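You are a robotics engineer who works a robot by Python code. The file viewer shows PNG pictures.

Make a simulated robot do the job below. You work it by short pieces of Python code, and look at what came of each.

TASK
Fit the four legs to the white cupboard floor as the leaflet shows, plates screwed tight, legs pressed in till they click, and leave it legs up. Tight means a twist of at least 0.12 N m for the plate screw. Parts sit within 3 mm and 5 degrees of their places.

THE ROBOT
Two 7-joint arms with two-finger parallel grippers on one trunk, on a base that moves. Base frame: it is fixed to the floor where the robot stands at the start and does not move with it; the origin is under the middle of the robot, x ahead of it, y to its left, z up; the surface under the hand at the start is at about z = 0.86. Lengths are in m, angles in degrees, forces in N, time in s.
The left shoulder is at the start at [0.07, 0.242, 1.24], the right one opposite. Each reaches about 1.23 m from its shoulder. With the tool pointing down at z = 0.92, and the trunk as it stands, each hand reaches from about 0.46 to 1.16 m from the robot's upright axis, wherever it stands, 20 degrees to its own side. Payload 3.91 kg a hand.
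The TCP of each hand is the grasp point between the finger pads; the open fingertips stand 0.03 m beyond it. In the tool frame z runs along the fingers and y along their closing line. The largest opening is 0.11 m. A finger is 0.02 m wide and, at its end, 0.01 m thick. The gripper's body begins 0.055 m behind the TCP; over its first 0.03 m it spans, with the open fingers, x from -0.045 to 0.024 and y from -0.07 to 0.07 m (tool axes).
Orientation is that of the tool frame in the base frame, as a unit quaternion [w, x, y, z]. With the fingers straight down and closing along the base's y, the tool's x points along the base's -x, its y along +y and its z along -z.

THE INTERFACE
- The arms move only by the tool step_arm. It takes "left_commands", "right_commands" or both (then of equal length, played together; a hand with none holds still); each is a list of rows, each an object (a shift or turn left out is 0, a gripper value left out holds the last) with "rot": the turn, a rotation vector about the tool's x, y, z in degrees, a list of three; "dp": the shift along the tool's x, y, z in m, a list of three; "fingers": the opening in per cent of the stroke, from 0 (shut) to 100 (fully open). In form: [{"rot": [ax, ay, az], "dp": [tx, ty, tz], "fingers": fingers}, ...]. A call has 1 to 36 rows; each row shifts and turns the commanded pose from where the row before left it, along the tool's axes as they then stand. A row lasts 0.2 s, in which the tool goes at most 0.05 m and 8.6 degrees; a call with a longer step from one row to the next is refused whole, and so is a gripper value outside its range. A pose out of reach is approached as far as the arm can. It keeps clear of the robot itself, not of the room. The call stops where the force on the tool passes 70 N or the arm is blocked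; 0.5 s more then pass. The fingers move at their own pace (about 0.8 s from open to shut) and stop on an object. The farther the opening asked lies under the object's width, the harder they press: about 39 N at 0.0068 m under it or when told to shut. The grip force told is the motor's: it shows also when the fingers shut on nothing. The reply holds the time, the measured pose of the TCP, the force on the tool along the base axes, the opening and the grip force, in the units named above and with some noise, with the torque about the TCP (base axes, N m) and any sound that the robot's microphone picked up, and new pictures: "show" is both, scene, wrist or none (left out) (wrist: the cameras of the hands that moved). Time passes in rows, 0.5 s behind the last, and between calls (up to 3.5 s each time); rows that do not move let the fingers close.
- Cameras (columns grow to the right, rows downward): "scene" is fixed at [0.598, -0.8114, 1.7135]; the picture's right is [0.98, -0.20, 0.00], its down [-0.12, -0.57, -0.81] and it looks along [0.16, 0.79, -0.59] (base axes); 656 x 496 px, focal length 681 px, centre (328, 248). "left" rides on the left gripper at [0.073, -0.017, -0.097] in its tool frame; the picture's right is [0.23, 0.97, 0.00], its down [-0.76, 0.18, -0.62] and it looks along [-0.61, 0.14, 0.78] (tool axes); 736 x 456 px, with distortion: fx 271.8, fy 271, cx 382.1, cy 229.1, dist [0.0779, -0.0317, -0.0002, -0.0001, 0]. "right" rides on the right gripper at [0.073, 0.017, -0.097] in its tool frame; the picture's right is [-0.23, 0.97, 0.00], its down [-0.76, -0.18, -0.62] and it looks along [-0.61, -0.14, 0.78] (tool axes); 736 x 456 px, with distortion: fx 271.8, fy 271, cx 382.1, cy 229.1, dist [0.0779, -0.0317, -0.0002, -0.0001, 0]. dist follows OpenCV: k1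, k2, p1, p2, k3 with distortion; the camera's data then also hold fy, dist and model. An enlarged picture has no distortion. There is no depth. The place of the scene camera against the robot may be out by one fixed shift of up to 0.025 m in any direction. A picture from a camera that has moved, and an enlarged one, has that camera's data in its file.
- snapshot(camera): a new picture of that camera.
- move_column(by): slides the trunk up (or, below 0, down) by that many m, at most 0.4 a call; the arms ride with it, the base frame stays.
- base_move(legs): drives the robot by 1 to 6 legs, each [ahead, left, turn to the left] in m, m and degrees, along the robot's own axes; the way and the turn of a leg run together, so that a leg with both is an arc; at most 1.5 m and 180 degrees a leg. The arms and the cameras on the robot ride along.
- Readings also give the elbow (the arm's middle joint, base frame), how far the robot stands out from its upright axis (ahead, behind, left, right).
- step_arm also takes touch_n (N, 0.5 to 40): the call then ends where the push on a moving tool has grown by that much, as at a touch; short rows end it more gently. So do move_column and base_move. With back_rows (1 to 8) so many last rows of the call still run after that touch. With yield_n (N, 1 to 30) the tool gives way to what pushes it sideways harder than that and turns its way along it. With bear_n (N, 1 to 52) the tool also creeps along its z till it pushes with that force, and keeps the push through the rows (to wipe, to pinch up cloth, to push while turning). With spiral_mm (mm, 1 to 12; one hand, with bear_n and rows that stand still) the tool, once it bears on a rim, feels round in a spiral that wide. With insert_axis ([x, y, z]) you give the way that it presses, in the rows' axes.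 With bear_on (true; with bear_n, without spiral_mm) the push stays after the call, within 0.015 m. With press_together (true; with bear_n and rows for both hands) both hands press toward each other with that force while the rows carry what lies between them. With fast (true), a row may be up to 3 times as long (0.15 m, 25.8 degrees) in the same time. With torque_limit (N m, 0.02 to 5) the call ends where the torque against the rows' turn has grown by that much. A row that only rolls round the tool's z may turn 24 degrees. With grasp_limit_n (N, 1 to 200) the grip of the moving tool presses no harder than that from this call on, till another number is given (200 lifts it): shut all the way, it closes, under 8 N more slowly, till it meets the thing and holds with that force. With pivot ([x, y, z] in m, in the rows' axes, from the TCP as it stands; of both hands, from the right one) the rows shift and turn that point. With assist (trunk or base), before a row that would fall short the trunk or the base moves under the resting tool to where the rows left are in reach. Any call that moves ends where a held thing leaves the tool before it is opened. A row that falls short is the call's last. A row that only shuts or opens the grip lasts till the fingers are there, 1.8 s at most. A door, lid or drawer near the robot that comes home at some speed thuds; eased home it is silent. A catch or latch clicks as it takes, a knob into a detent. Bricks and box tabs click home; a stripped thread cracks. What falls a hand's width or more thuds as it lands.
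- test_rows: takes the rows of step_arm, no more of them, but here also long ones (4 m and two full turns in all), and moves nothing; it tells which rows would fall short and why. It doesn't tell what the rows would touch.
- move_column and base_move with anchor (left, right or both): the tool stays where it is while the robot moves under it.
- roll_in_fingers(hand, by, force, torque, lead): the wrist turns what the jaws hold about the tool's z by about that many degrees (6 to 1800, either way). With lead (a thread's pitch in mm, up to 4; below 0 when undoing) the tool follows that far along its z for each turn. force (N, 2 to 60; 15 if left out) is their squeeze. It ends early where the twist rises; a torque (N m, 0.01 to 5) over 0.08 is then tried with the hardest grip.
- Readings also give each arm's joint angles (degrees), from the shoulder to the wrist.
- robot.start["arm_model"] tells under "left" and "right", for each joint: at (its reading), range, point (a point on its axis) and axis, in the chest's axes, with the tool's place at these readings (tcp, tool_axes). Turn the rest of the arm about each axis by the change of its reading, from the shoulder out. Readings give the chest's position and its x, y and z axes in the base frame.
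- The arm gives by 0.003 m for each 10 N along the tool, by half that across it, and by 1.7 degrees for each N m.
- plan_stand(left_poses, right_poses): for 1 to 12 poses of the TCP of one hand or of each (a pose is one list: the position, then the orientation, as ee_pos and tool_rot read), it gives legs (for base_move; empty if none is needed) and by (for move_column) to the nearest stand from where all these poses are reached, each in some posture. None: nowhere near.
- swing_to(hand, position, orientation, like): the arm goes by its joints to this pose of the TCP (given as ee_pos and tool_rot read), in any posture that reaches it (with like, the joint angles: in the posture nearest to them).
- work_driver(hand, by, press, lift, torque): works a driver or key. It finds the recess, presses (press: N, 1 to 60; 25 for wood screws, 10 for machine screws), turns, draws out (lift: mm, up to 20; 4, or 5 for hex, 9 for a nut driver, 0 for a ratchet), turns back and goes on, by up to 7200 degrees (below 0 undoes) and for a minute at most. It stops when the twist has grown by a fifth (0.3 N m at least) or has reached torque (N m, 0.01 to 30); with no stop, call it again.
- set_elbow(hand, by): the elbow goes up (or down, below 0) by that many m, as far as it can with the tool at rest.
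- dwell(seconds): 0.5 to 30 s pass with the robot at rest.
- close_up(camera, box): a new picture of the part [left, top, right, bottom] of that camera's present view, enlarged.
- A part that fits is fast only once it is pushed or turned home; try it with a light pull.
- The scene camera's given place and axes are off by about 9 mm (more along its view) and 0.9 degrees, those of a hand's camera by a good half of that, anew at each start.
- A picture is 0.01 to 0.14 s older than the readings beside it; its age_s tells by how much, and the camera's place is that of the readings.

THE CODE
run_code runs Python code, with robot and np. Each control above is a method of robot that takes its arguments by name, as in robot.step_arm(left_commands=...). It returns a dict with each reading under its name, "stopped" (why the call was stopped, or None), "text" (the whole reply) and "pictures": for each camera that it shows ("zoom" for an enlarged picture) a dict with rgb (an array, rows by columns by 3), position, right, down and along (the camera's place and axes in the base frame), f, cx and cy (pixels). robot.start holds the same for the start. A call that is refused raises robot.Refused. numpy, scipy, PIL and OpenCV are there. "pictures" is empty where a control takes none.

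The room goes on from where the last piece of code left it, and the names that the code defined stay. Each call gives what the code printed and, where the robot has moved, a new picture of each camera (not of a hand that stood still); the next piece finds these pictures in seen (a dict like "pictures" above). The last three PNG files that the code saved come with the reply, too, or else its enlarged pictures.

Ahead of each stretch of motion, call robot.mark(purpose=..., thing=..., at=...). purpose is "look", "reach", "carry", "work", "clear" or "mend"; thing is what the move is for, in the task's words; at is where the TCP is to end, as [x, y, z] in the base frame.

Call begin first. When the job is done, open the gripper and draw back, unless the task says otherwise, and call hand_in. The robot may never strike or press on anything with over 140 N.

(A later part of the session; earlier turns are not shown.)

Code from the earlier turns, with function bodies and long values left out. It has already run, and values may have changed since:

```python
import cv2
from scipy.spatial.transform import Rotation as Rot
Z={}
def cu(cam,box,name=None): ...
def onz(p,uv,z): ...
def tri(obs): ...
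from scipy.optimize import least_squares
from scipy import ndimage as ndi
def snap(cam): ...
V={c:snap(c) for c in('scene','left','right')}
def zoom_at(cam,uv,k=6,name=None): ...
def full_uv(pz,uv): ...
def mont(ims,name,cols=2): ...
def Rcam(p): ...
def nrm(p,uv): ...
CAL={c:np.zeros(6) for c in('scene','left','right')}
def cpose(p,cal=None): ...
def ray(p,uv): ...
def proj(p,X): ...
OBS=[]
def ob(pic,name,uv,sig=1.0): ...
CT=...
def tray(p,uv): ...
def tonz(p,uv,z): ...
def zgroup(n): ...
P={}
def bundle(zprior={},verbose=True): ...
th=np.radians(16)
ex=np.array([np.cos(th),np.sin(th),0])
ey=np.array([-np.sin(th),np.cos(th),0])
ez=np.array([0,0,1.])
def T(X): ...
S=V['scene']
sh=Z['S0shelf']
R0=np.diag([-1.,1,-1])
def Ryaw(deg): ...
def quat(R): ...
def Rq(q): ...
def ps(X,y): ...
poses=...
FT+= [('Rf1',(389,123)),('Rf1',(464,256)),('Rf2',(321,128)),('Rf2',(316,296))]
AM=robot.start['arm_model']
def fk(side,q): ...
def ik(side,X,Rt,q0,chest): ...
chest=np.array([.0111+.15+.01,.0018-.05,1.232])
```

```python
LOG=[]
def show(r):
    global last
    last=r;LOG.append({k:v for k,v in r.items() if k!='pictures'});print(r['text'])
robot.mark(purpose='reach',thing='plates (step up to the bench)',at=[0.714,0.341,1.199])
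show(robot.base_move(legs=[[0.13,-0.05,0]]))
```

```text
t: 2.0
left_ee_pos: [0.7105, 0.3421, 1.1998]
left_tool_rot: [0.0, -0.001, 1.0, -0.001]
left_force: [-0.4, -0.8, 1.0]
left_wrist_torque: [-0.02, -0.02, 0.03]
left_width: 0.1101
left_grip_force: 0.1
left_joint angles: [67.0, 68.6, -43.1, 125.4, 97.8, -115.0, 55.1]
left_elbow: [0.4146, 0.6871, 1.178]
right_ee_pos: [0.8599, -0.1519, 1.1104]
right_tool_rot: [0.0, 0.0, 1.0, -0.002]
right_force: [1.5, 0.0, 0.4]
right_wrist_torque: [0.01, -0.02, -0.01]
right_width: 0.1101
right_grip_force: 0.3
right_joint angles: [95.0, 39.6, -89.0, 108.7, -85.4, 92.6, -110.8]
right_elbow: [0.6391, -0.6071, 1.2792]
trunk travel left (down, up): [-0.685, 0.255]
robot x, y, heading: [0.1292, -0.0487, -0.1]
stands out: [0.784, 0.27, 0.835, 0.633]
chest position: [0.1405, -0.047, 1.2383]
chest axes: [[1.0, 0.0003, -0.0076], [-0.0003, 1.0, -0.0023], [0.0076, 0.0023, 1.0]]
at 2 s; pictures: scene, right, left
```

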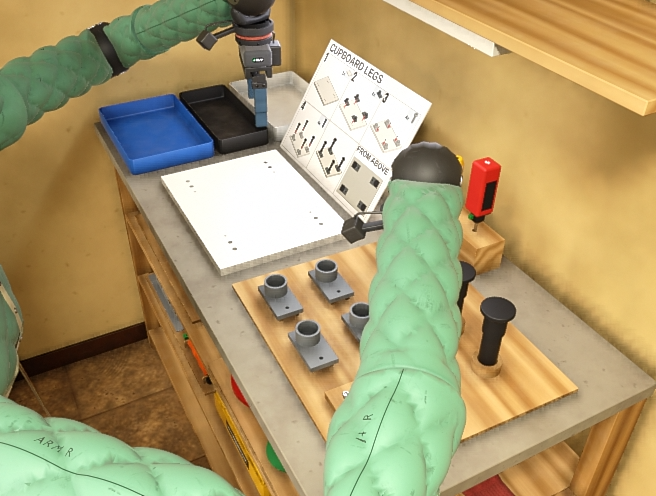

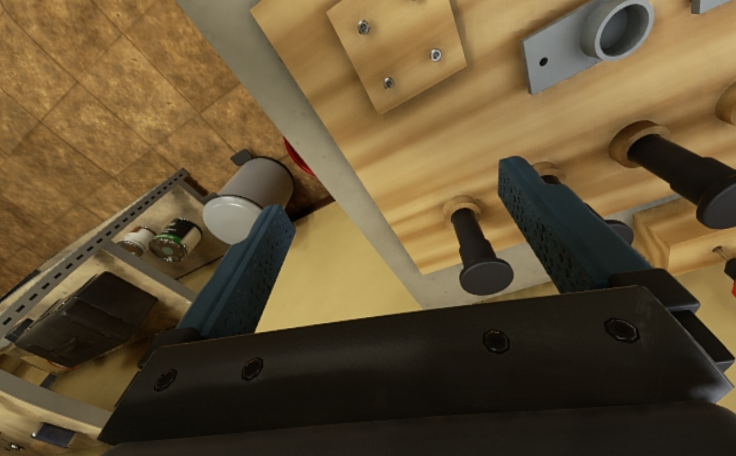

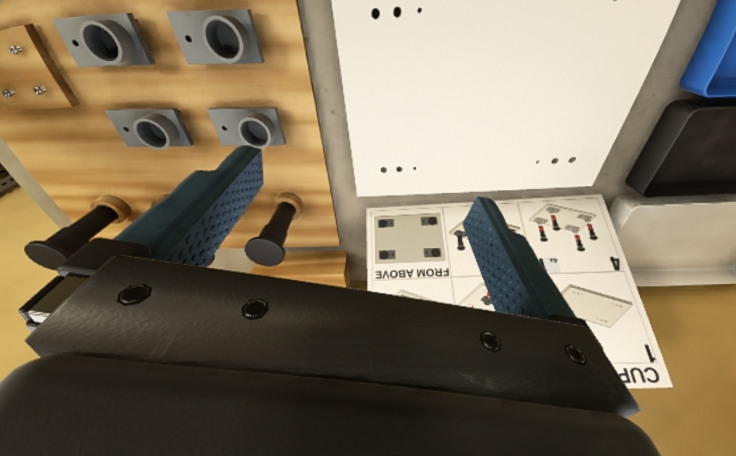

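```python
def refresh():
    for c in V: V[c]=snap(c)
refresh()
def projN(p,X):
    o,R=cpose(p);d=(np.asarray(X)-o)@R
    return np.stack([p['cx']+p['f']*d[...,0]/d[...,2],p['cy']+p['f']*d[...,1]/d[...,2]],-1)
def rect(p,C,half,res,a1=None,a2=None):
    a1=np.array([0,-1.,0]) if a1 is None else a1; a2=np.array([-1.,0,0]) if a2 is None else a2
    n=int(round(half/res));g=np.arange(-n,n+1)*res
    X=C+g[None,:,None]*a1+g[:,None,None]*a2
    uv=projN(p,X).astype(np.float32)
    return cv2.remap(np.ascontiguousarray(p['rgb']),uv[...,0],uv[...,1],cv2.INTER_CUBIC,borderValue=(255,0,255)),X
def circfit(pts):
    w=np.ones(len(pts),bool)
    for it in range(5):
        A=np.c_[2*pts[w],np.ones(w.sum())];s=np.linalg.lstsq(A,(pts[w]**2).sum(1),rcond=None)[0]
        c=s[:2];r=np.sqrt(s[2]+c@c);e=np.linalg.norm(pts-c,axis=1)-r
        w=np.abs(e)<max(3*np.median(np.abs(e)),1e-9)
    return c,r,np.sqrt(np.mean(e**2))
def findhole(p,C,r0,search=.005):
    res=.0001;im,X=rect(p,C,r0+search+.002,res)
    g=ndi.gaussian_filter(im.astype(float).mean(2),1);bg=np.median(g);best=None
    for frac in (.8,.7,.88):
        m=ndi.binary_fill_holes(g<bg*frac);lab,n=ndi.label(m)
        for k in range(1,n+1):
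            mk=lab==k;ra=np.sqrt(mk.sum()/np.pi)*res
            if not .6*r0<ra<1.5*r0 or mk[0].any() or mk[-1].any() or mk[:,0].any() or mk[:,-1].any(): continue
            ct=max(cv2.findContours(mk.astype(np.uint8),cv2.RETR_EXTERNAL,cv2.CHAIN_APPROX_NONE)[0],key=len)[:,0].astype(float)
            c,r,e=circfit(ct)
            if best is None or e<best[2]: best=(c,r,e)
    if best is None or best[2]*res>.00016: return None,im
    c,r,e=best;Xc=X[0,0]+c[0]*(X[0,1]-X[0,0])+c[1]*(X[1,0]-X[0,0])
    im=im.copy();cv2.circle(im,(int(c[0]),int(c[1])),int(r),(255,0,0),1)
    return (Xc,r*res,e*res),im
def inview(cam,X,m=6):
    o,R=cpose(V[cam]);d=R.T@(X-o)
    if d[2]<=0 or np.hypot(*d[:2])/d[2]>1.55: return None
    uv=proj(V[cam],X);H,W=V[cam]['rgb'].shape[:2]
    return uv if m<uv[0]<W-m and m<uv[1]<H-m else None
def holes(cam,names,add=True,out='holes',search=.005):
    ims=[];res={}
    for n in names:
        uv=inview(cam,P[n])
        if uv is None: continue
        p=zoom_at(cam,uv,6);r0=.0025 if n[0]=='h' or n[1]=='3' else .005
        f,im=findhole(p,P[n],r0,search)
        im=cv2.resize(im,(160,160));cv2.putText(im,n,(2,14),0,.5,(0,200,0),1);ims.append(im)
        if f is None: continue
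        res[n]=f[0];print(cam,n,'d mm',((f[0]-P[n])[:2]*1000).round(2),'r',round(f[1]*1000,2),'e',round(f[2]*1000,2))
        if add: ob(p,n,projN(p,f[0]),p['f']*(.0003 if cam=='scene' else .0008));OBS[-1]['auto']=last['t']
    if ims and out: mont(ims,out+cam,6)
    return res
P['D3']=2*P['D2']-P['D1']
PH=[a+b for a in 'ABCD' for b in '123'];HH=['h1','h2','h3','h4']
for c in V: holes(c,PH+HH,search=.007)
cu('left',[355,190,620,310],'a')
print(V['left']['position']-last['left_ee_pos'],V['right']['position']-last['right_ee_pos'])
```

```text
scene A1 d mm [-0.02 -0.17] r 5.18 e 0.07
scene A2 d mm [ 0.05 -0.07] r 5.06 e 0.06
scene A3 d mm [-0.22 -0.1 ] r 2.73 e 0.05
scene B1 d mm [-0.11  0.17] r 5.12 e 0.08
scene B2 d mm [-0.07  0.21] r 4.97 e 0.08
scene B3 d mm [-0.06  0.02] r 2.76 e 0.06
scene C1 d mm [-1.   -0.37] r 5.09 e 0.06
scene C2 d mm [-1.07 -0.23] r 5.08 e 0.06
scene C3 d mm [-1.27 -0.02] r 2.74 e 0.05
scene D1 d mm [ 0.16 -0.64] r 5.09 e 0.07
scene D2 d mm [ 0.28 -0.37] r 5.14 e 0.06
scene D3 d mm [0.45 0.19] r 2.73 e 0.09
scene h1 d mm [-0.25 -0.2 ] r 3.56 e 0.07
scene h3 d mm [-0.31 -0.08] r 3.66 e 0.09
scene h4 d mm [-0.11  0.12] r 3.6 e 0.07
left A1 d mm [ 2.49 -0.91] r 5.11 e 0.03
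left A2 d mm [ 2.52 -0.92] r 5.09 e 0.04
left A3 d mm [ 2.17 -0.9 ] r 2.8 e 0.03
left C1 d mm [ 2.57 -0.52] r 5.17 e 0.03
left C2 d mm [ 2.37 -0.42] r 5.1 e 0.04
left C3 d mm [ 2.17 -0.15] r 2.87 e 0.03
left D1 d mm [ 2.98 -0.33] r 5.09 e 0.04
left D2 d mm [3.22 0.08] r 5.17 e 0.04
left D3 d mm [3.36 0.41] r 2.73 e 0.03
left h1 d mm [ 3.21 -1.59] r 3.61 e 0.06
left h2 d mm [ 3.94 -1.22] r 3.54 e 0.06
left h3 d mm [ 2.88 -1.46] r 3.58 e 0.04
left h4 d mm [ 3.61 -0.9 ] r 3.63 e 0.05
right h2 d mm [2.2  0.24] r 3.58 e 0.04
[-0.073  -0.0187  0.0975] [-0.0728  0.0165  0.0982]
at 2 s; pictures: holesleft.png, holesright.png, a.png
```

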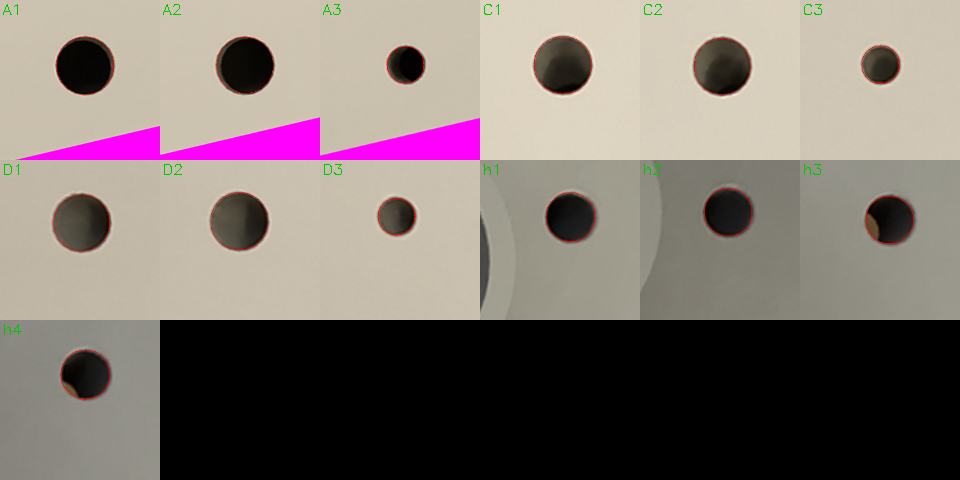

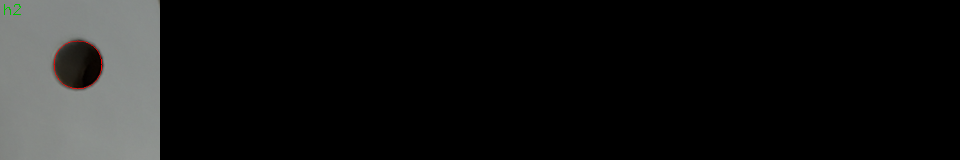

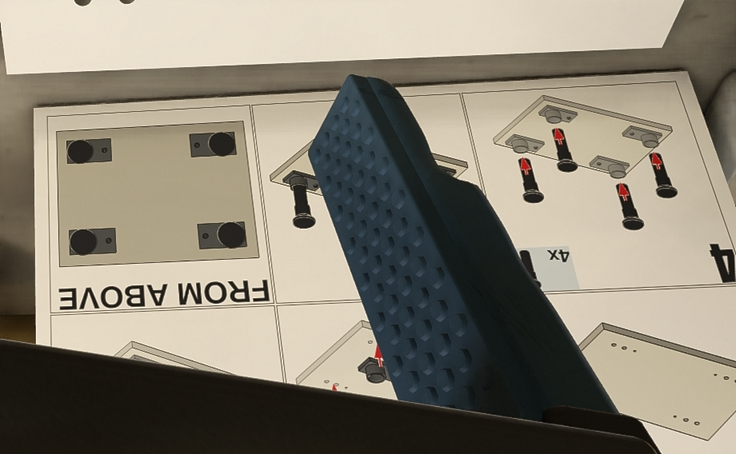

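```python
FOBS=[(Z[pic]['cam'],nrm(Z[pic],uv),sx,sy) for (pic,uv),(sx,sy) in zip(FT,[(1,-1),(-1,-1),(1,1),(-1,1)]*2)]
FP=np.array([.01,.055,.03]);VD={}
def vkey(o): return (o['cam'],*np.round(o['pos'],4))
EARLY={vkey(o) for o in OBS if 'auto' not in o and o['cam']!='scene'}
ZP={'table':(.86,.006)}
def bundle(verbose=True,sp=.0003,sr=.0007):
    global FP
    names=sorted({o['name'] for o in OBS});groups=sorted({zgroup(n) for n in names});cams=list(CAL)
    views=list(dict.fromkeys(vkey(o) for o in OBS))
    for n in names:
        if n not in P:
            o=[o for o in OBS if o['name']==n][0];d=o['R']@np.r_[o['xy'],1];P[n]=o['pos']+d*(.9-o['pos'][2])/d[2]
    N,G,W=len(names),len(groups),len(views)
    x0=np.r_[np.concatenate([CAL[c] for c in cams]),np.concatenate([P[n][:2] for n in names]),[np.mean([P[n][2] for n in names if zgroup(n)==g]) for g in groups],FP,np.concatenate([VD.get(v,np.zeros(6)) for v in views])]
    ci=np.array([cams.index(o['cam']) for o in OBS]);ni=np.array([names.index(o['name']) for o in OBS]);gi=np.array([groups.index(zgroup(n)) for n in names]);vi=np.array([views.index(vkey(o)) for o in OBS])
    pos=np.array([o['pos'] for o in OBS]);Rs=np.array([o['R'] for o in OBS]);xy=np.array([o['xy'] for o in OBS]);sg=np.array([o['sig'] for o in OBS])
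    pri=np.array([[.015]*3+[.012]*3,[.004]*3+[.006]*3,[.004]*3+[.006]*3])
    vp=np.array([[1e-6]*6 if v[0]=='scene' else [sp*(3 if v in EARLY else 1)]*3+[sr]*3 for v in views])
    def un(x):
        return x[:18].reshape(3,6),np.c_[x[18:18+2*N].reshape(-1,2),x[18+2*N:][gi]],x[18+2*N+G:21+2*N+G],x[21+2*N+G:].reshape(-1,6)
    def f(x):
        c,X,fp,vd=un(x);cc=c[ci]+vd[vi];Rd=Rot.from_rotvec(cc[:,3:]).as_matrix()
        d=np.einsum('nji,nj->ni',Rs,X[ni]-pos)-cc[:,:3];d=np.einsum('nji,nj->ni',Rd,d)
        fr=[]
        for cam,m,sx,sy in FOBS:
            k=cams.index(cam);t,R=CT[cam];e=Rot.from_rotvec(c[k,3:]).as_matrix().T@(R.T@(fp*[sx,sy,1]-t)-c[k,:3]);fr+=list((e[:2]/e[2]-m)/.006)
        return np.r_[((d[:,:2]/d[:,2:]-xy)/sg[:,None]).ravel(),(c/pri).ravel(),[(x[18+2*N+groups.index(g)]-v[0])/v[1] for g,v in ZP.items() if g in groups],fr,(fp-[.01,.055,.03])/[.001,.0007,.002],(vd/vp).ravel()]
    r=least_squares(f,x0,x_scale=.001,loss='soft_l1',f_scale=2);c,X,FP,vd=un(r.x)
    for i,k in enumerate(cams): CAL[k]=c[i]
    for i,n in enumerate(names): P[n]=X[i]
    for i,v in enumerate(views): VD[v]=vd[i]
    sd=np.sqrt(np.diag(np.linalg.inv(r.jac.T@r.jac)))
    print('rms',round(np.sqrt(np.mean(r.fun**2)),2),'left cal',CAL['left']*1000,'sd',(sd[6:12]*1000).round(2),'FP',FP)
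    print({g:(round(r.x[18+2*N+i],4),round(sd[18+2*N+i]*1000,1)) for i,g in enumerate(groups)})
    if verbose:
        for n in names: print(n,P[n])
        print((vd*1000).round(2))
bundle()
ims=[]
for cam in('scene','left'):
    for h in('h3','h4'):
        C=P[h]+ey*.028+ez*.005
        ims.append(zoom_at(cam,inview(cam,C),6,cam[0]+'1'+h)['rgb'])
mont(ims,'a')
```

```text
rms 0.32 left cal [ 5.7549  0.7691  0.2658 -1.4177 -3.8168 -6.1867] sd [0.59 1.22 1.97 2.95 2.43 2.05] FP [0.0096 0.0553 0.0289]
{'block': (np.float64(0.8836), np.float64(2.6)), 'board': (np.float64(0.8706), np.float64(2.8)), 'panel': (np.float64(0.8792), np.float64(2.4)), 'plate': (np.float64(0.8912), np.float64(2.4)), 'screw': (np.float64(0.8937), np.float64(2.5)), 'table': (np.float64(0.86), np.float64(6.0)), 'yhole': (np.float64(0.929), np.float64(3.8)), 'ytop': (np.float64(1.0559), np.float64(3.0))}
A1 [0.6475 0.3203 0.8792]
A2 [0.6402 0.3451 0.8792]
A3 [0.633  0.3701 0.8792]
B1 [0.5635 0.6075 0.8792]
B2 [0.5708 0.5825 0.8792]
B3 [0.578  0.5577 0.8792]
C1 [0.839  0.3764 0.8792]
C2 [0.8317 0.4012 0.8792]
C3 [0.8244 0.4261 0.8792]
D1 [0.7548 0.6636 0.8792]
D2 [0.7621 0.6386 0.8792]
D3 [0.7694 0.6137 0.8792]
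b1 [ 0.7631 -0.2609  0.8706]
b2 [0.6316 0.2218 0.8706]
cA [0.614  0.2587 0.8792]
cB [0.5021 0.6411 0.8792]
cC [0.9005 0.3421 0.8792]
cD [0.7891 0.7243 0.8792]
h1 [ 0.7605 -0.0266  0.8912]
h2 [0.8617 0.0007 0.8912]
h3 [0.7242 0.1083 0.8912]
h4 [0.8252 0.1356 0.8912]
k1 [ 0.7532 -0.094   0.8836]
k2 [ 0.8487 -0.0681  0.8836]
s1 [ 0.7835 -0.111   0.8937]
s2 [ 0.8314 -0.0979  0.8937]
s3 [ 0.8444 -0.1461  0.8937]
s4 [ 0.7965 -0.1592  0.8937]
t1 [ 0.7184 -0.3344  0.86  ]
yhole [1.1013 0.3075 0.929 ]
ytop [1.0986 0.3029 1.0559]
[[-0.55  1.01  0.06 -0.16 -0.05 -0.53]
 [ 0.   -0.   -0.   -0.    0.   -0.  ]
 [ 0.3  -0.05  0.24 -0.05  0.05 -0.01]
 [ 0.08 -0.05 -0.04  0.11 -0.01  0.44]
 [-0.06 -0.04  0.01  0.05 -0.1  -0.09]]
at 2 s; pictures: l1h3.png, l1h4.png, a.png
```

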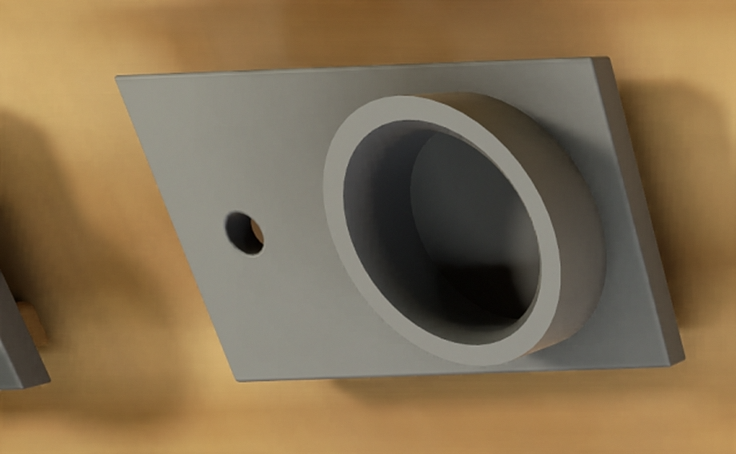

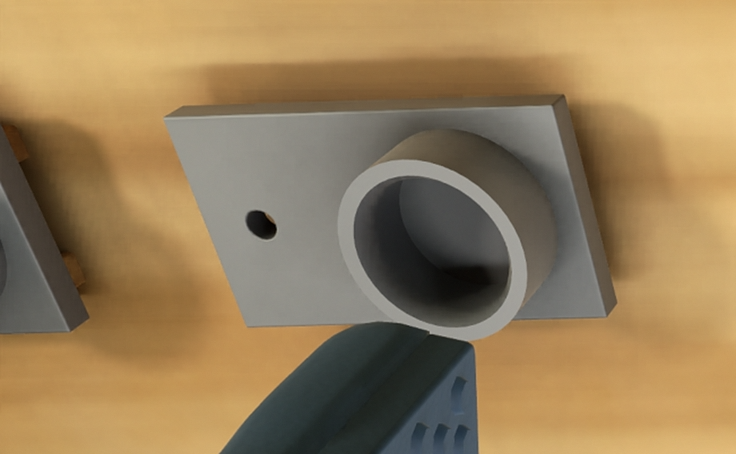

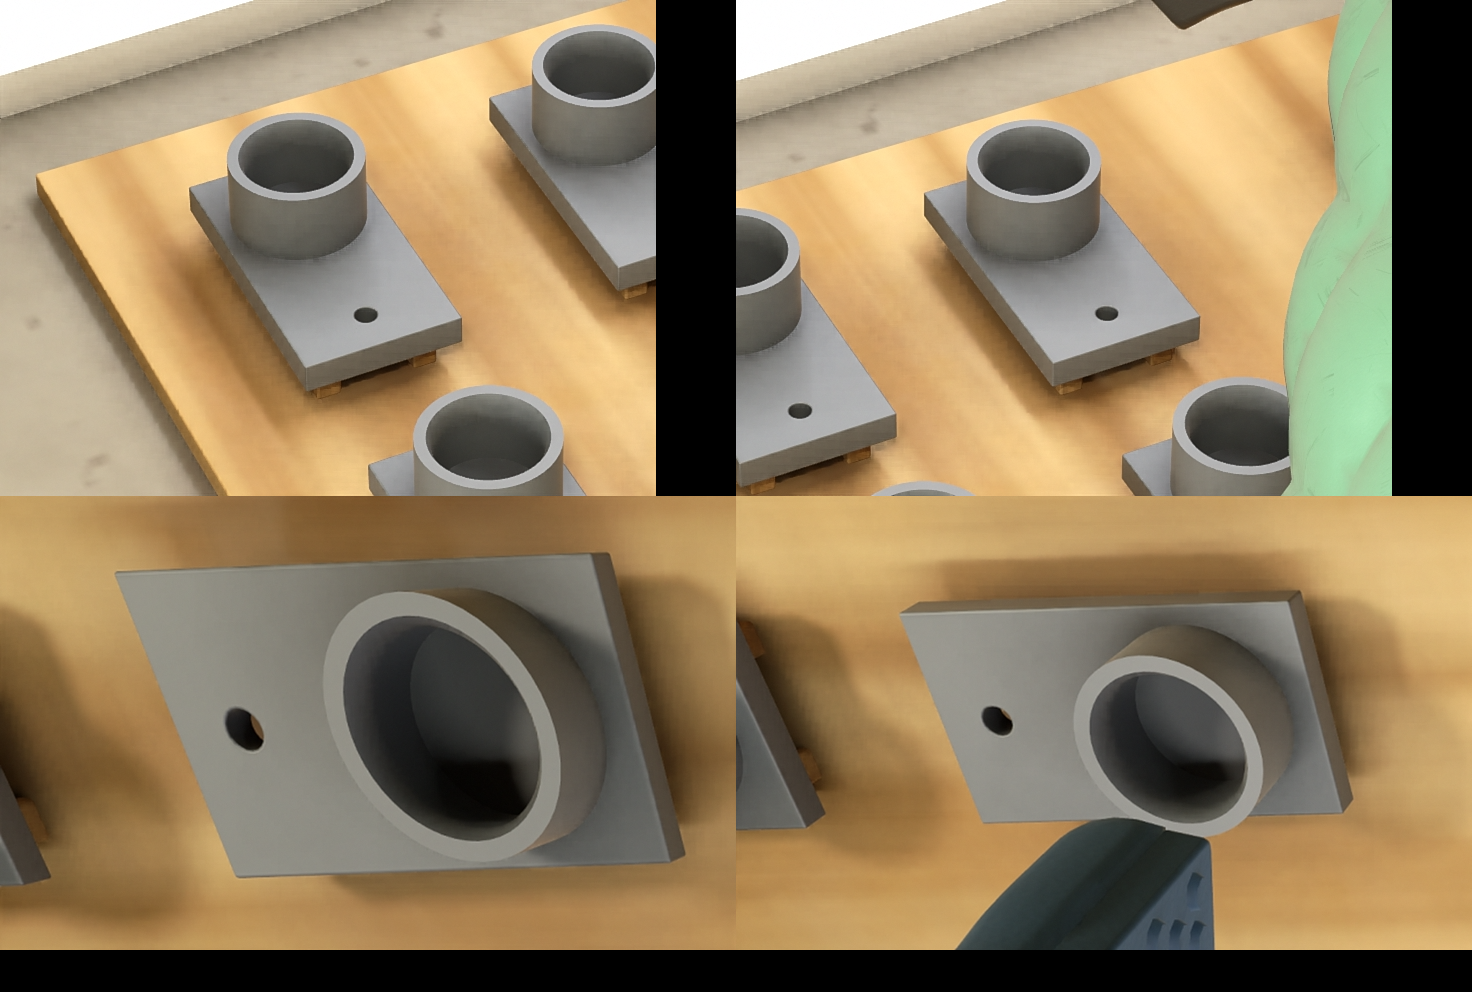

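```python
d=(P['B1']+P['D1']-P['A1']-P['C1']);print('panel yaw',np.degrees(np.arctan2(-d[0],d[1])),np.linalg.norm(d)/2)
zp=P['h3'][2]
for pic,h,cs in [('l1h3','h3',[(115,76),(591,58),(670,367),(236,382)]),('l1h4','h4',[(165,118),(552,105),(606,317),(247,327)])]:
    X=[onz(Z[pic],c,zp) for c in cs];print([((T(x)-T(P[h]))[:2]*1000).round(1) for x in X])
    d=X[1]-X[0]+X[2]-X[3];print('yaw',np.degrees(np.arctan2(-d[0],d[1])))
rim,e=tri([(Z['l1h3'],(442,231)),(Z['s1h3'],(296,156.5))]);print(rim,e,T(rim)-T(P['h3']))
print('outer dia',np.linalg.norm(onz(Z['s1h3'],(227,156.5),rim[2])-onz(Z['s1h3'],(366,156.5),rim[2])),'inner',np.linalg.norm(onz(Z['s1h3'],(238,156.5),rim[2])-onz(Z['s1h3'],(354,156.5),rim[2])))
def vheight(p,uv,X):
    o,d=ray(p,uv);t=((X-o)[:2]@d[:2])/(d[:2]@d[:2]);return (o+t*d)[2]
c=onz(Z['s1h3'],(307,369),zp);print('thick',zp-vheight(Z['s1h3'],(307,391),c))
def tool(side='left'):
    p=snap(side);t,Rc=CT[side];R=Rcam(p)@Rc.T
    return np.array(p['position'])-R@t,R
def yawof(R): return np.degrees(np.arctan2(-R[0,1],R[1,1]))
print(tool(),tool('right'))
from scipy.interpolate import PchipInterpolator
def mkrows(X0,R0_,pts,yaw=None,fingers=None,v=.04,w=7.8,Rend=None,nmin=2,rspan=(0,1),blend=.03,ramp=2):
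    W=[np.array(X0,float)]+[np.array(p,float) for p in pts];dense=[W[0]]
    for i in range(1,len(W)-1):
        a,b=W[i-1]-W[i],W[i+1]-W[i];la,lb=np.linalg.norm(a),np.linalg.norm(b)
        A=W[i]+a/la*min(blend,la*.5);B=W[i]+b/lb*min(blend,lb*.5)
        dense+=[(1-t)**2*A+2*t*(1-t)*W[i]+t*t*B for t in np.linspace(0,1,12)]
    dense=np.array(dense+[W[-1]]);s=np.r_[0,np.cumsum(np.linalg.norm(np.diff(dense,axis=0),axis=1))+1e-12*np.arange(1,len(dense))]
    if Rend is None:
        y0=yawof(R0_);y0=y0-360 if y0>115 else y0
        dy=0 if yaw is None else yaw-y0;Rend=R0_ if yaw is None else Ryaw(yaw)
    elif yaw is not None:
        y0=yawof(R0_);y0=y0-360 if y0>115 else y0;dy=yaw-y0
    else: dy=0
    rv=Rot.from_matrix((Rot.from_euler('z',dy,degrees=True).as_matrix()@R0_).T@Rend).as_rotvec()
    ang=abs(dy)+np.degrees(np.linalg.norm(rv))
    for n in range(nmin,200):
        k=np.arange(1,n+1);sp=np.minimum(1,np.minimum(k,n+1-k)/(ramp+.5));u=np.cumsum(sp)/sp.sum()
        ur=np.clip((u-rspan[0])/(rspan[1]-rspan[0]),0,1)
        if np.diff(np.r_[0,u]).max()*s[-1]<=v and np.diff(np.r_[0,ur]).max()*ang<=w: break
    rows=[];X,R=W[0],R0_
    for a,b in zip(u,ur):
        Xn=np.array([np.interp(a*s[-1],s,dense[:,j]) for j in range(3)])
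        Rn=Rot.from_euler('z',dy*b,degrees=True).as_matrix()@R0_@Rot.from_rotvec(rv*b).as_matrix()
        rows.append({'dp':(R.T@(Xn-X)).tolist(),'rot':Rot.from_matrix(R.T@Rn).as_rotvec(degrees=True).tolist()});X,R=Xn,Rn
    if fingers is not None: rows[0]['fingers']=fingers
    return rows,X,R
CMD={s:tool(s) for s in('left','right')}
soc3=rim.copy()
lr,Xl,Rl=mkrows(*CMD['left'],[[soc3[0],soc3[1]+.02,1.07],[soc3[0],soc3[1],.985]],16,fingers=62,blend=.08)
rr,Xr,Rr=mkrows(*CMD['right'],[[.58,-.46,1.10]],0)
print(len(lr),len(rr))
def pad(a,b):
    n=max(len(a),len(b));return a+[{}]*(n-len(a)),b+[{}]*(n-len(b))
lr,Xl,Rl=mkrows(*CMD['left'],[[soc3[0],soc3[1]+.02,1.07],[soc3[0],soc3[1],.985]],16,fingers=62,blend=.08,nmin=len(rr))
print(robot.test_rows(left_commands=lr,right_commands=rr)['text'])
```

```text
panel yaw 16.32442822193215 0.299230049193959
[array([-25.8, -13.3]), array([-24.2,  79.9]), array([27.3, 78.9]), array([ 25.9, -14.4])]
yaw 15.087105523208624
[array([-25.4, -13. ]), array([-24.2,  80. ]), array([27.3, 79. ]), array([ 26. , -14.3])]
yaw 15.233392264575551
[0.7104 0.1581 0.915 ] [0.0003 0.0003] [0.0005 0.0516 0.0239]
outer dia 0.04296728093190549 inner 0.03585742367720907
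thick 0.008882465356463642
(array([0.7107, 0.3403, 1.2005]), array([[-1.    , -0.0008,  0.0026],
       [-0.0008,  1.    , -0.0013],
       [-0.0026, -0.0013, -1.    ]])) (array([ 0.8605, -0.1526,  1.1119]), array([[-1.    , -0.0021,  0.0035],
       [-0.0021,  1.    , -0.0033],
       [-0.0035, -0.0033, -1.    ]]))
9 13
every row is in reach
at 2 s; pictures: scene
```

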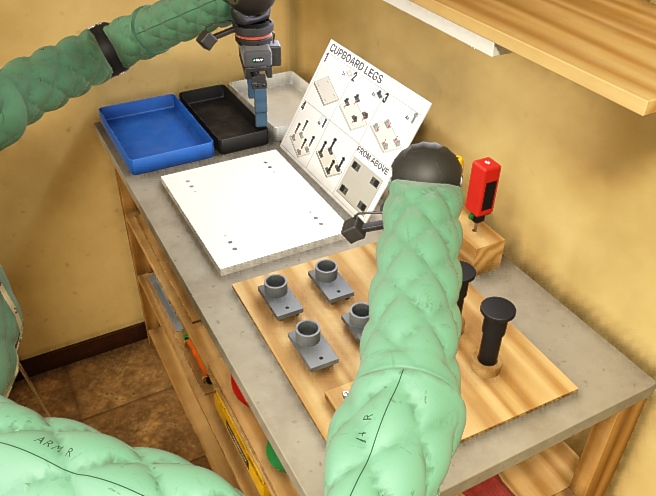

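```python
sr0=dict(robot.start['pictures']['right'],cam='right')
print('rack foot',tri([(sr0,(192,197)),(V['right'],(183,173))]),onz(V['right'],(183,173),0))
zoom_at('right',(475,245),4,'R1leg4');cu('right',[600,80,736,310],'R1leg2')
q,e,el=ik('right',np.array([.58,-.44,1.10]),Ryaw(0),np.array(AM['right']['at']),np.array([.15,-.047,1.232]));print(q,e,el)
```

```text
rack foot (array([ 1.2213, -1.3061, -0.1067]), array([0.0023, 0.0023])) [ 1.1856 -1.2136  0.    ]
[  90.9345   87.34    -82.4992  142.8532  -82.873    95.4241 -124.1456] 0.005564937999437696 [ 0.2708 -0.8303  1.2382]
at 2 s; pictures: R1leg4.png, R1leg2.png
```

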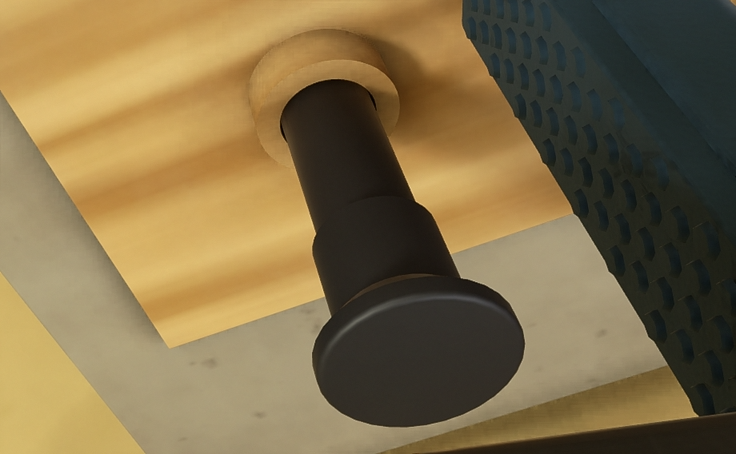

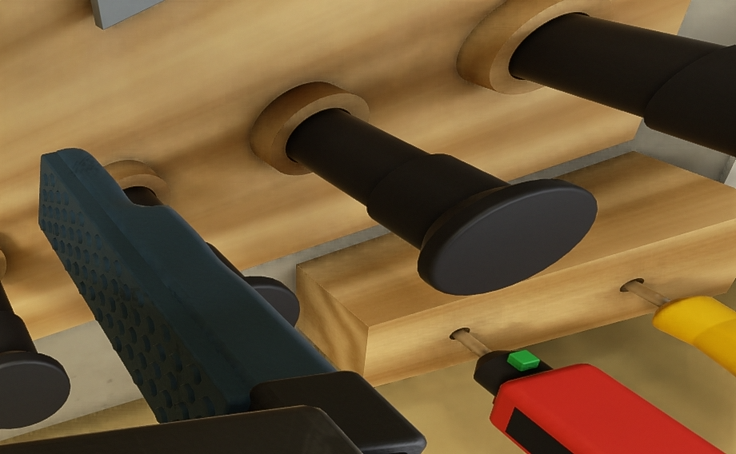

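```python
rr,Xr,Rr=mkrows(*CMD['right'],[[.69,-.57,1.11]])
lr,Xl,Rl=mkrows(*CMD['left'],[[soc3[0],soc3[1]+.02,1.07],[soc3[0],soc3[1],.985]],15.2,fingers=62,blend=.08,nmin=len(rr))
robot.mark(purpose='reach',thing='first plate',at=[float(soc3[0]),float(soc3[1]),.925])
show(robot.step_arm(left_commands=lr,right_commands=rr))
CMD['left']=(Xl,Rl);CMD['right']=(Xr,Rr)
def err():
    X,R=tool();print('tool',X,'yaw',round(yawof(R),2),'err mm',((X-CMD['left'][0])*1000).round(2),'deg',Rot.from_matrix(R@CMD['left'][1].T).as_rotvec(degrees=True).round(2))
err();refresh()
holes('left',PH+HH);holes('scene',['h2'],out=None)
```

```text
t: 5.8
left_ee_pos: [0.7106, 0.1579, 0.986]
left_tool_rot: [-0.002, -0.13, 0.991, 0.003]
left_force: [0.2, 0.1, -0.4]
left_wrist_torque: [-0.01, -0.02, -0.01]
left_width: 0.0682
left_grip_force: 0.0
left_joint angles: [64.2, 54.9, -68.0, 130.0, 78.9, -99.7, 86.2]
left_elbow: [0.5106, 0.6143, 1.1048]
right_ee_pos: [0.691, -0.571, 1.108]
right_tool_rot: [-0.001, 0.0, 1.0, 0.0]
right_force: [1.4, -0.1, -0.4]
right_wrist_torque: [-0.02, 0.01, -0.05]
right_width: 0.1101
right_grip_force: 0.0
right_joint angles: [93.8, 87.6, -86.2, 123.4, -85.9, 96.1, -144.0]
right_elbow: [0.2609, -0.8299, 1.2469]
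left joints allow a turn about the tool's z of: [260.0, -90.0]
right joints allow a turn about the tool's z of: [310.0, -20.0]
trunk travel left (down, up): [-0.685, 0.255]
robot x, y, heading: [0.1288, -0.0486, -0.1]
stands out: [0.637, 0.27, 0.752, 0.866]
chest position: [0.1385, -0.0523, 1.2392]
chest axes: [[1.0, 0.0003, -0.0067], [-0.0003, 1.0, 0.0016], [0.0067, -0.0016, 1.0]]
tool [0.7084 0.157  0.9874] yaw 14.78 err mm [-2.04 -1.08  2.39] deg [ 0.25  0.23 -0.42]
left A1 d mm [-2.04 -0.04] r 5.15 e 0.04
left A2 d mm [-2.03  0.07] r 5.19 e 0.05
left A3 d mm [-2.03 -0.08] r 2.82 e 0.04
left D1 d mm [-1.78 -0.63] r 5.22 e 0.08
left D2 d mm [-1.88 -0.61] r 5.22 e 0.05
left D3 d mm [-1.89 -0.43] r 2.77 e 0.07
left h1 d mm [-2.11 -0.35] r 3.59 e 0.06
left h2 d mm [-2.01 -0.47] r 3.6 e 0.07
left h3 d mm [-2.18 -0.15] r 3.62 e 0.04
left h4 d mm [-1.93 -0.17] r 3.56 e 0.04
scene h2 d mm [-0.23 -0.06] r 3.66 e 0.1
at 6 s; pictures: scene, right, left, holesleft.png
```

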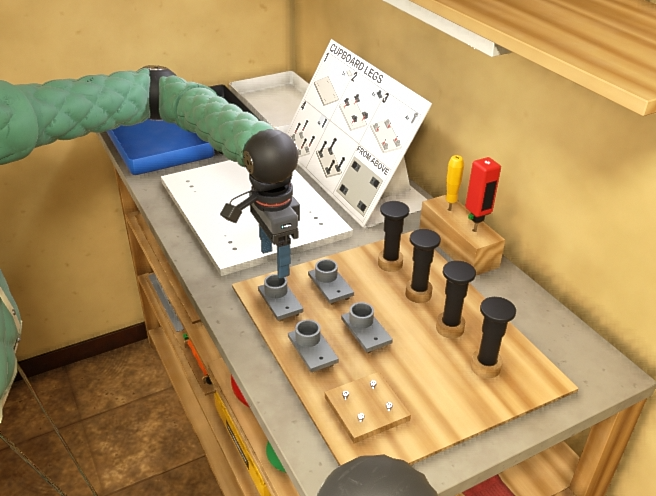

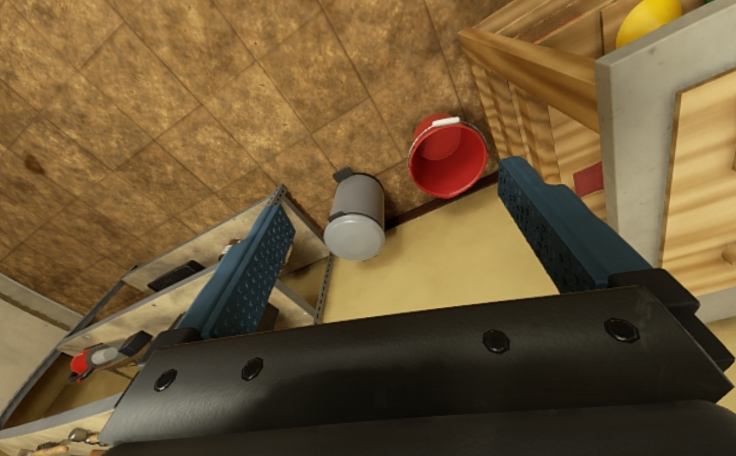

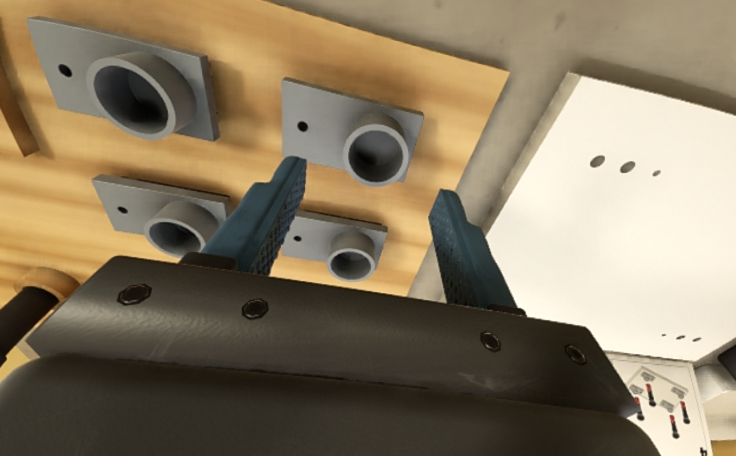

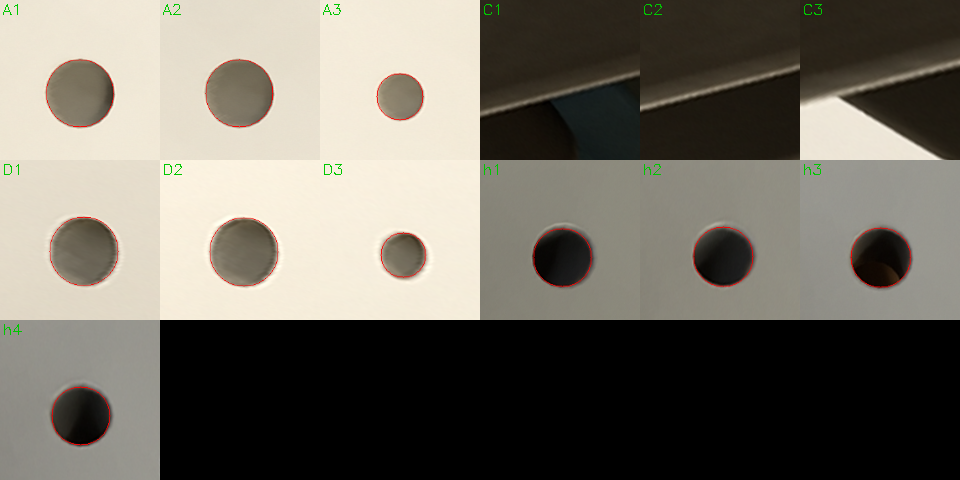

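```python
print(seen['left']['position'],V['left']['position'],snap('left')['position'],seen['left']['along'],V['left']['along'])
r=robot.snapshot(camera='left');print({k:v for k,v in r.items() if k!='pictures'})
err();refresh();holes('left',['A1','h3','h1'],add=False,out=None)
bundle()
```

```text
[0.6425 0.1215 1.0845] [0.6425 0.1215 1.0845] [0.6425 0.1215 1.0845] [ 0.5461  0.2951 -0.7841] [ 0.5461  0.2951 -0.7841]
{'stopped': None, 'text': 'taken', 'taken': ''}
tool [0.7084 0.157  0.9874] yaw 14.78 err mm [-2.04 -1.08  2.39] deg [ 0.25  0.23 -0.42]
left A1 d mm [-2.04 -0.04] r 5.15 e 0.04
left h3 d mm [-2.18 -0.15] r 3.62 e 0.04
left h1 d mm [-2.11 -0.35] r 3.58 e 0.06
rms 0.38 left cal [ 5.6474  1.1781  0.5448 -0.275  -4.9063 -4.0861] sd [0.53 1.15 1.85 1.44 1.74 1.69] FP [0.0096 0.0553 0.0289]
{'block': (np.float64(0.884), np.float64(2.1)), 'board': (np.float64(0.8712), np.float64(2.5)), 'panel': (np.float64(0.8797), np.float64(2.0)), 'plate': (np.float64(0.8915), np.float64(2.1)), 'screw': (np.float64(0.8941), np.float64(2.1)), 'table': (np.float64(0.86), np.float64(6.0)), 'yhole': (np.float64(0.927), np.float64(3.6)), 'ytop': (np.float64(1.0544), np.float64(2.8))}
A1 [0.6468 0.3203 0.8797]
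A2 [0.6396 0.3451 0.8797]
A3 [0.6324 0.37   0.8797]
B1 [0.5636 0.6073 0.8797]
B2 [0.5708 0.5824 0.8797]
B3 [0.578  0.5576 0.8797]
C1 [0.8381 0.3756 0.8797]
C2 [0.8309 0.4005 0.8797]
C3 [0.8237 0.4254 0.8797]
D1 [0.7549 0.6625 0.8797]
D2 [0.7621 0.6376 0.8797]
D3 [0.7693 0.6128 0.8797]
b1 [ 0.7611 -0.2607  0.8712]
b2 [0.6307 0.2219 0.8712]
cA [0.6132 0.2588 0.8797]
cB [0.5024 0.6412 0.8797]
cC [0.8993 0.3414 0.8797]
cD [0.7892 0.723  0.8797]
h1 [ 0.7588 -0.0266  0.8915]
h2 [0.8599 0.0005 0.8915]
h3 [0.7228 0.1084 0.8915]
h4 [0.8238 0.1353 0.8915]
k1 [ 0.7515 -0.0939  0.884 ]
k2 [ 0.8468 -0.0681  0.884 ]
s1 [ 0.7817 -0.111   0.8941]
s2 [ 0.8295 -0.0979  0.8941]
s3 [ 0.8424 -0.146   0.8941]
s4 [ 0.7946 -0.1591  0.8941]
t1 [ 0.7168 -0.3347  0.86  ]
yhole [1.1014 0.309  0.927 ]
ytop [1.0986 0.3038 1.0544]
[[-0.4   0.85 -0.29 -0.12 -0.11 -0.52]
 [ 0.   -0.   -0.   -0.    0.   -0.  ]
 [ 0.28 -0.15  0.09 -0.07  0.07  0.13]
 [ 0.12 -0.3  -0.25  0.87 -0.34  0.64]
 [-0.14 -0.16 -0.02  0.24 -0.19 -0.26]
 [-0.17  0.44  0.3  -0.9   0.28 -0.15]]
at 6 s; pictures: 108_zoom.png, 109_zoom.png, 110_zoom.png
```

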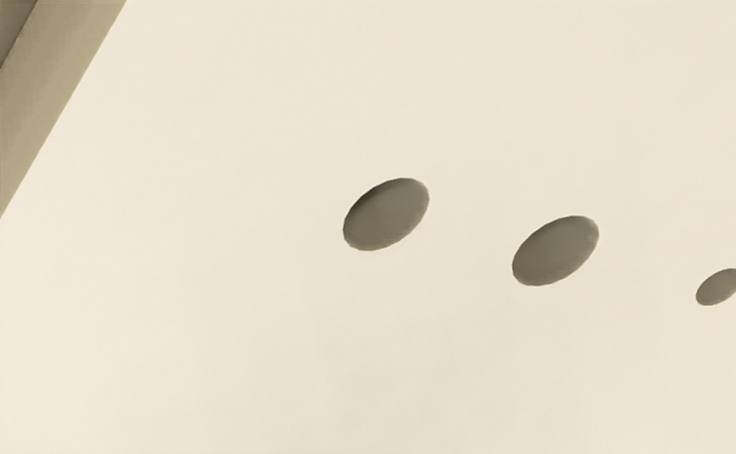

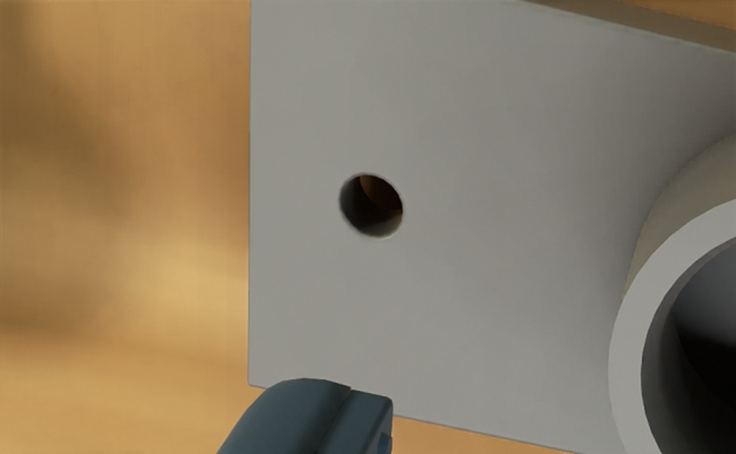

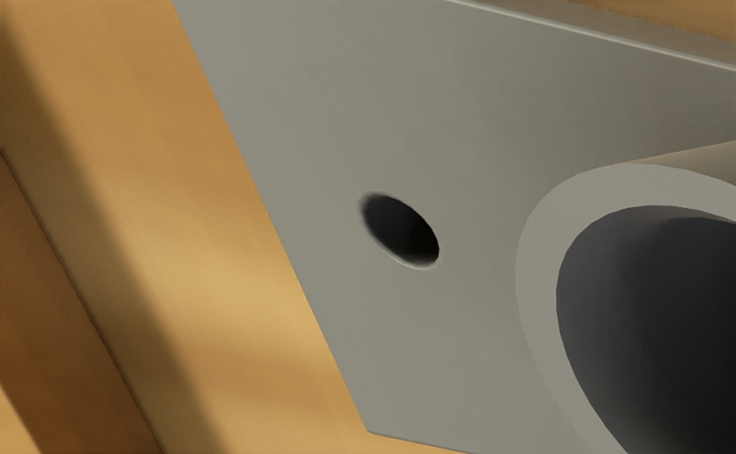

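```python
def bun(v=False): bundle(v,sp=.0007,sr=.0015)
bun()
def cpose(p,cal=None):
    c=CAL[p['cam']]+VD.get((p['cam'],*np.round(p['position'],4)),np.zeros(6));R=Rcam(p)
    return np.array(p['position'])+R@c[:3],R@Rot.from_rotvec(c[3:]).as_matrix()
def camT(cam='left'):
    c=CAL[cam];t,R=CT[cam];return t+R@c[:3],R@Rot.from_rotvec(c[3:]).as_matrix()
def tool(side='left'):
    o,Rc=cpose(snap(side));t,Rt=camT(side);R=Rc@Rt.T
    return o-R@t,R
def dirv(y): return np.array([-np.sin(np.radians(y)),np.cos(np.radians(y)),0])
def brief(r):
    global last
    last=r;LOG.append({k:v for k,v in r.items() if k!='pictures'})
    print('\n'.join(l for l in r['text'].split('\n') if not l.startswith(('right','trunk','robot x','stands','chest','left joints allow'))));print('--')
def step(rows,**kw):
    X,R=CMD['left']
    r=robot.step_arm(left_commands=rows,**kw)
    for w in rows:
        X=X+R@np.array(w.get('dp',[0,0,0]));R=R@Rot.from_rotvec(w.get('rot',[0,0,0]),degrees=True).as_matrix()
    CMD['left']=(X,R);brief(r);return r
def go(pts,yaw=None,frm=None,extra=[],pre=[],kw={},**k):
    rows,X,R=mkrows(*(frm or CMD['left']),pts,yaw,**k)
    if frm: CMD['left']=frm
    return step(pre+rows+extra,**kw)
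err()
soc3=P['h3']+.052*dirv(15.15);print(soc3)
X,R=tool()
go([[soc3[0],soc3[1],.926]],15.2,frm=(X,CMD['left'][1]),v=.02,extra=[{},{'fingers':0}])
err();refresh()
cu('left',[220,70,470,250],'a')
```

```text
rms 0.31 left cal [ 5.5519  0.935   0.6167 -0.3465 -3.5523 -5.1895] sd [0.57 1.17 1.95 1.88 2.32 2.23] FP [0.0096 0.0553 0.0289]
{'block': (np.float64(0.8838), np.float64(2.4)), 'board': (np.float64(0.8706), np.float64(2.7)), 'panel': (np.float64(0.8795), np.float64(2.3)), 'plate': (np.float64(0.8914), np.float64(2.3)), 'screw': (np.float64(0.8938), np.float64(2.3)), 'table': (np.float64(0.86), np.float64(6.0)), 'yhole': (np.float64(0.9283), np.float64(3.7)), 'ytop': (np.float64(1.0554), np.float64(2.9))}
tool [0.7093 0.1572 0.9875] yaw 14.8 err mm [-1.05 -0.86  2.52] deg [ 0.29  0.19 -0.4 ]
[0.7095 0.1587 0.8914]
t: 8.2
left_ee_pos: [0.7106, 0.1592, 0.9244]
left_tool_rot: [-0.003, -0.133, 0.991, 0.002]
left_force: [1.4, 0.6, 0.2]
left_mean force: [0.01, 0.17, 0.08]
left_wrist_torque: [0.02, 0.04, -0.02]
left_width: 0.0415
left_grip_force: 39.4
left_joint angles: [60.4, 55.0, -71.3, 128.5, 73.1, -95.5, 85.2]
left_elbow: [0.4979, 0.6146, 1.0807]
--
tool [0.7101 0.1584 0.9241] yaw 15.32 err mm [ 0.65 -0.31 -1.88] deg [0.28 0.23 0.12]
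at 8 s; pictures: scene, left, a.png
```

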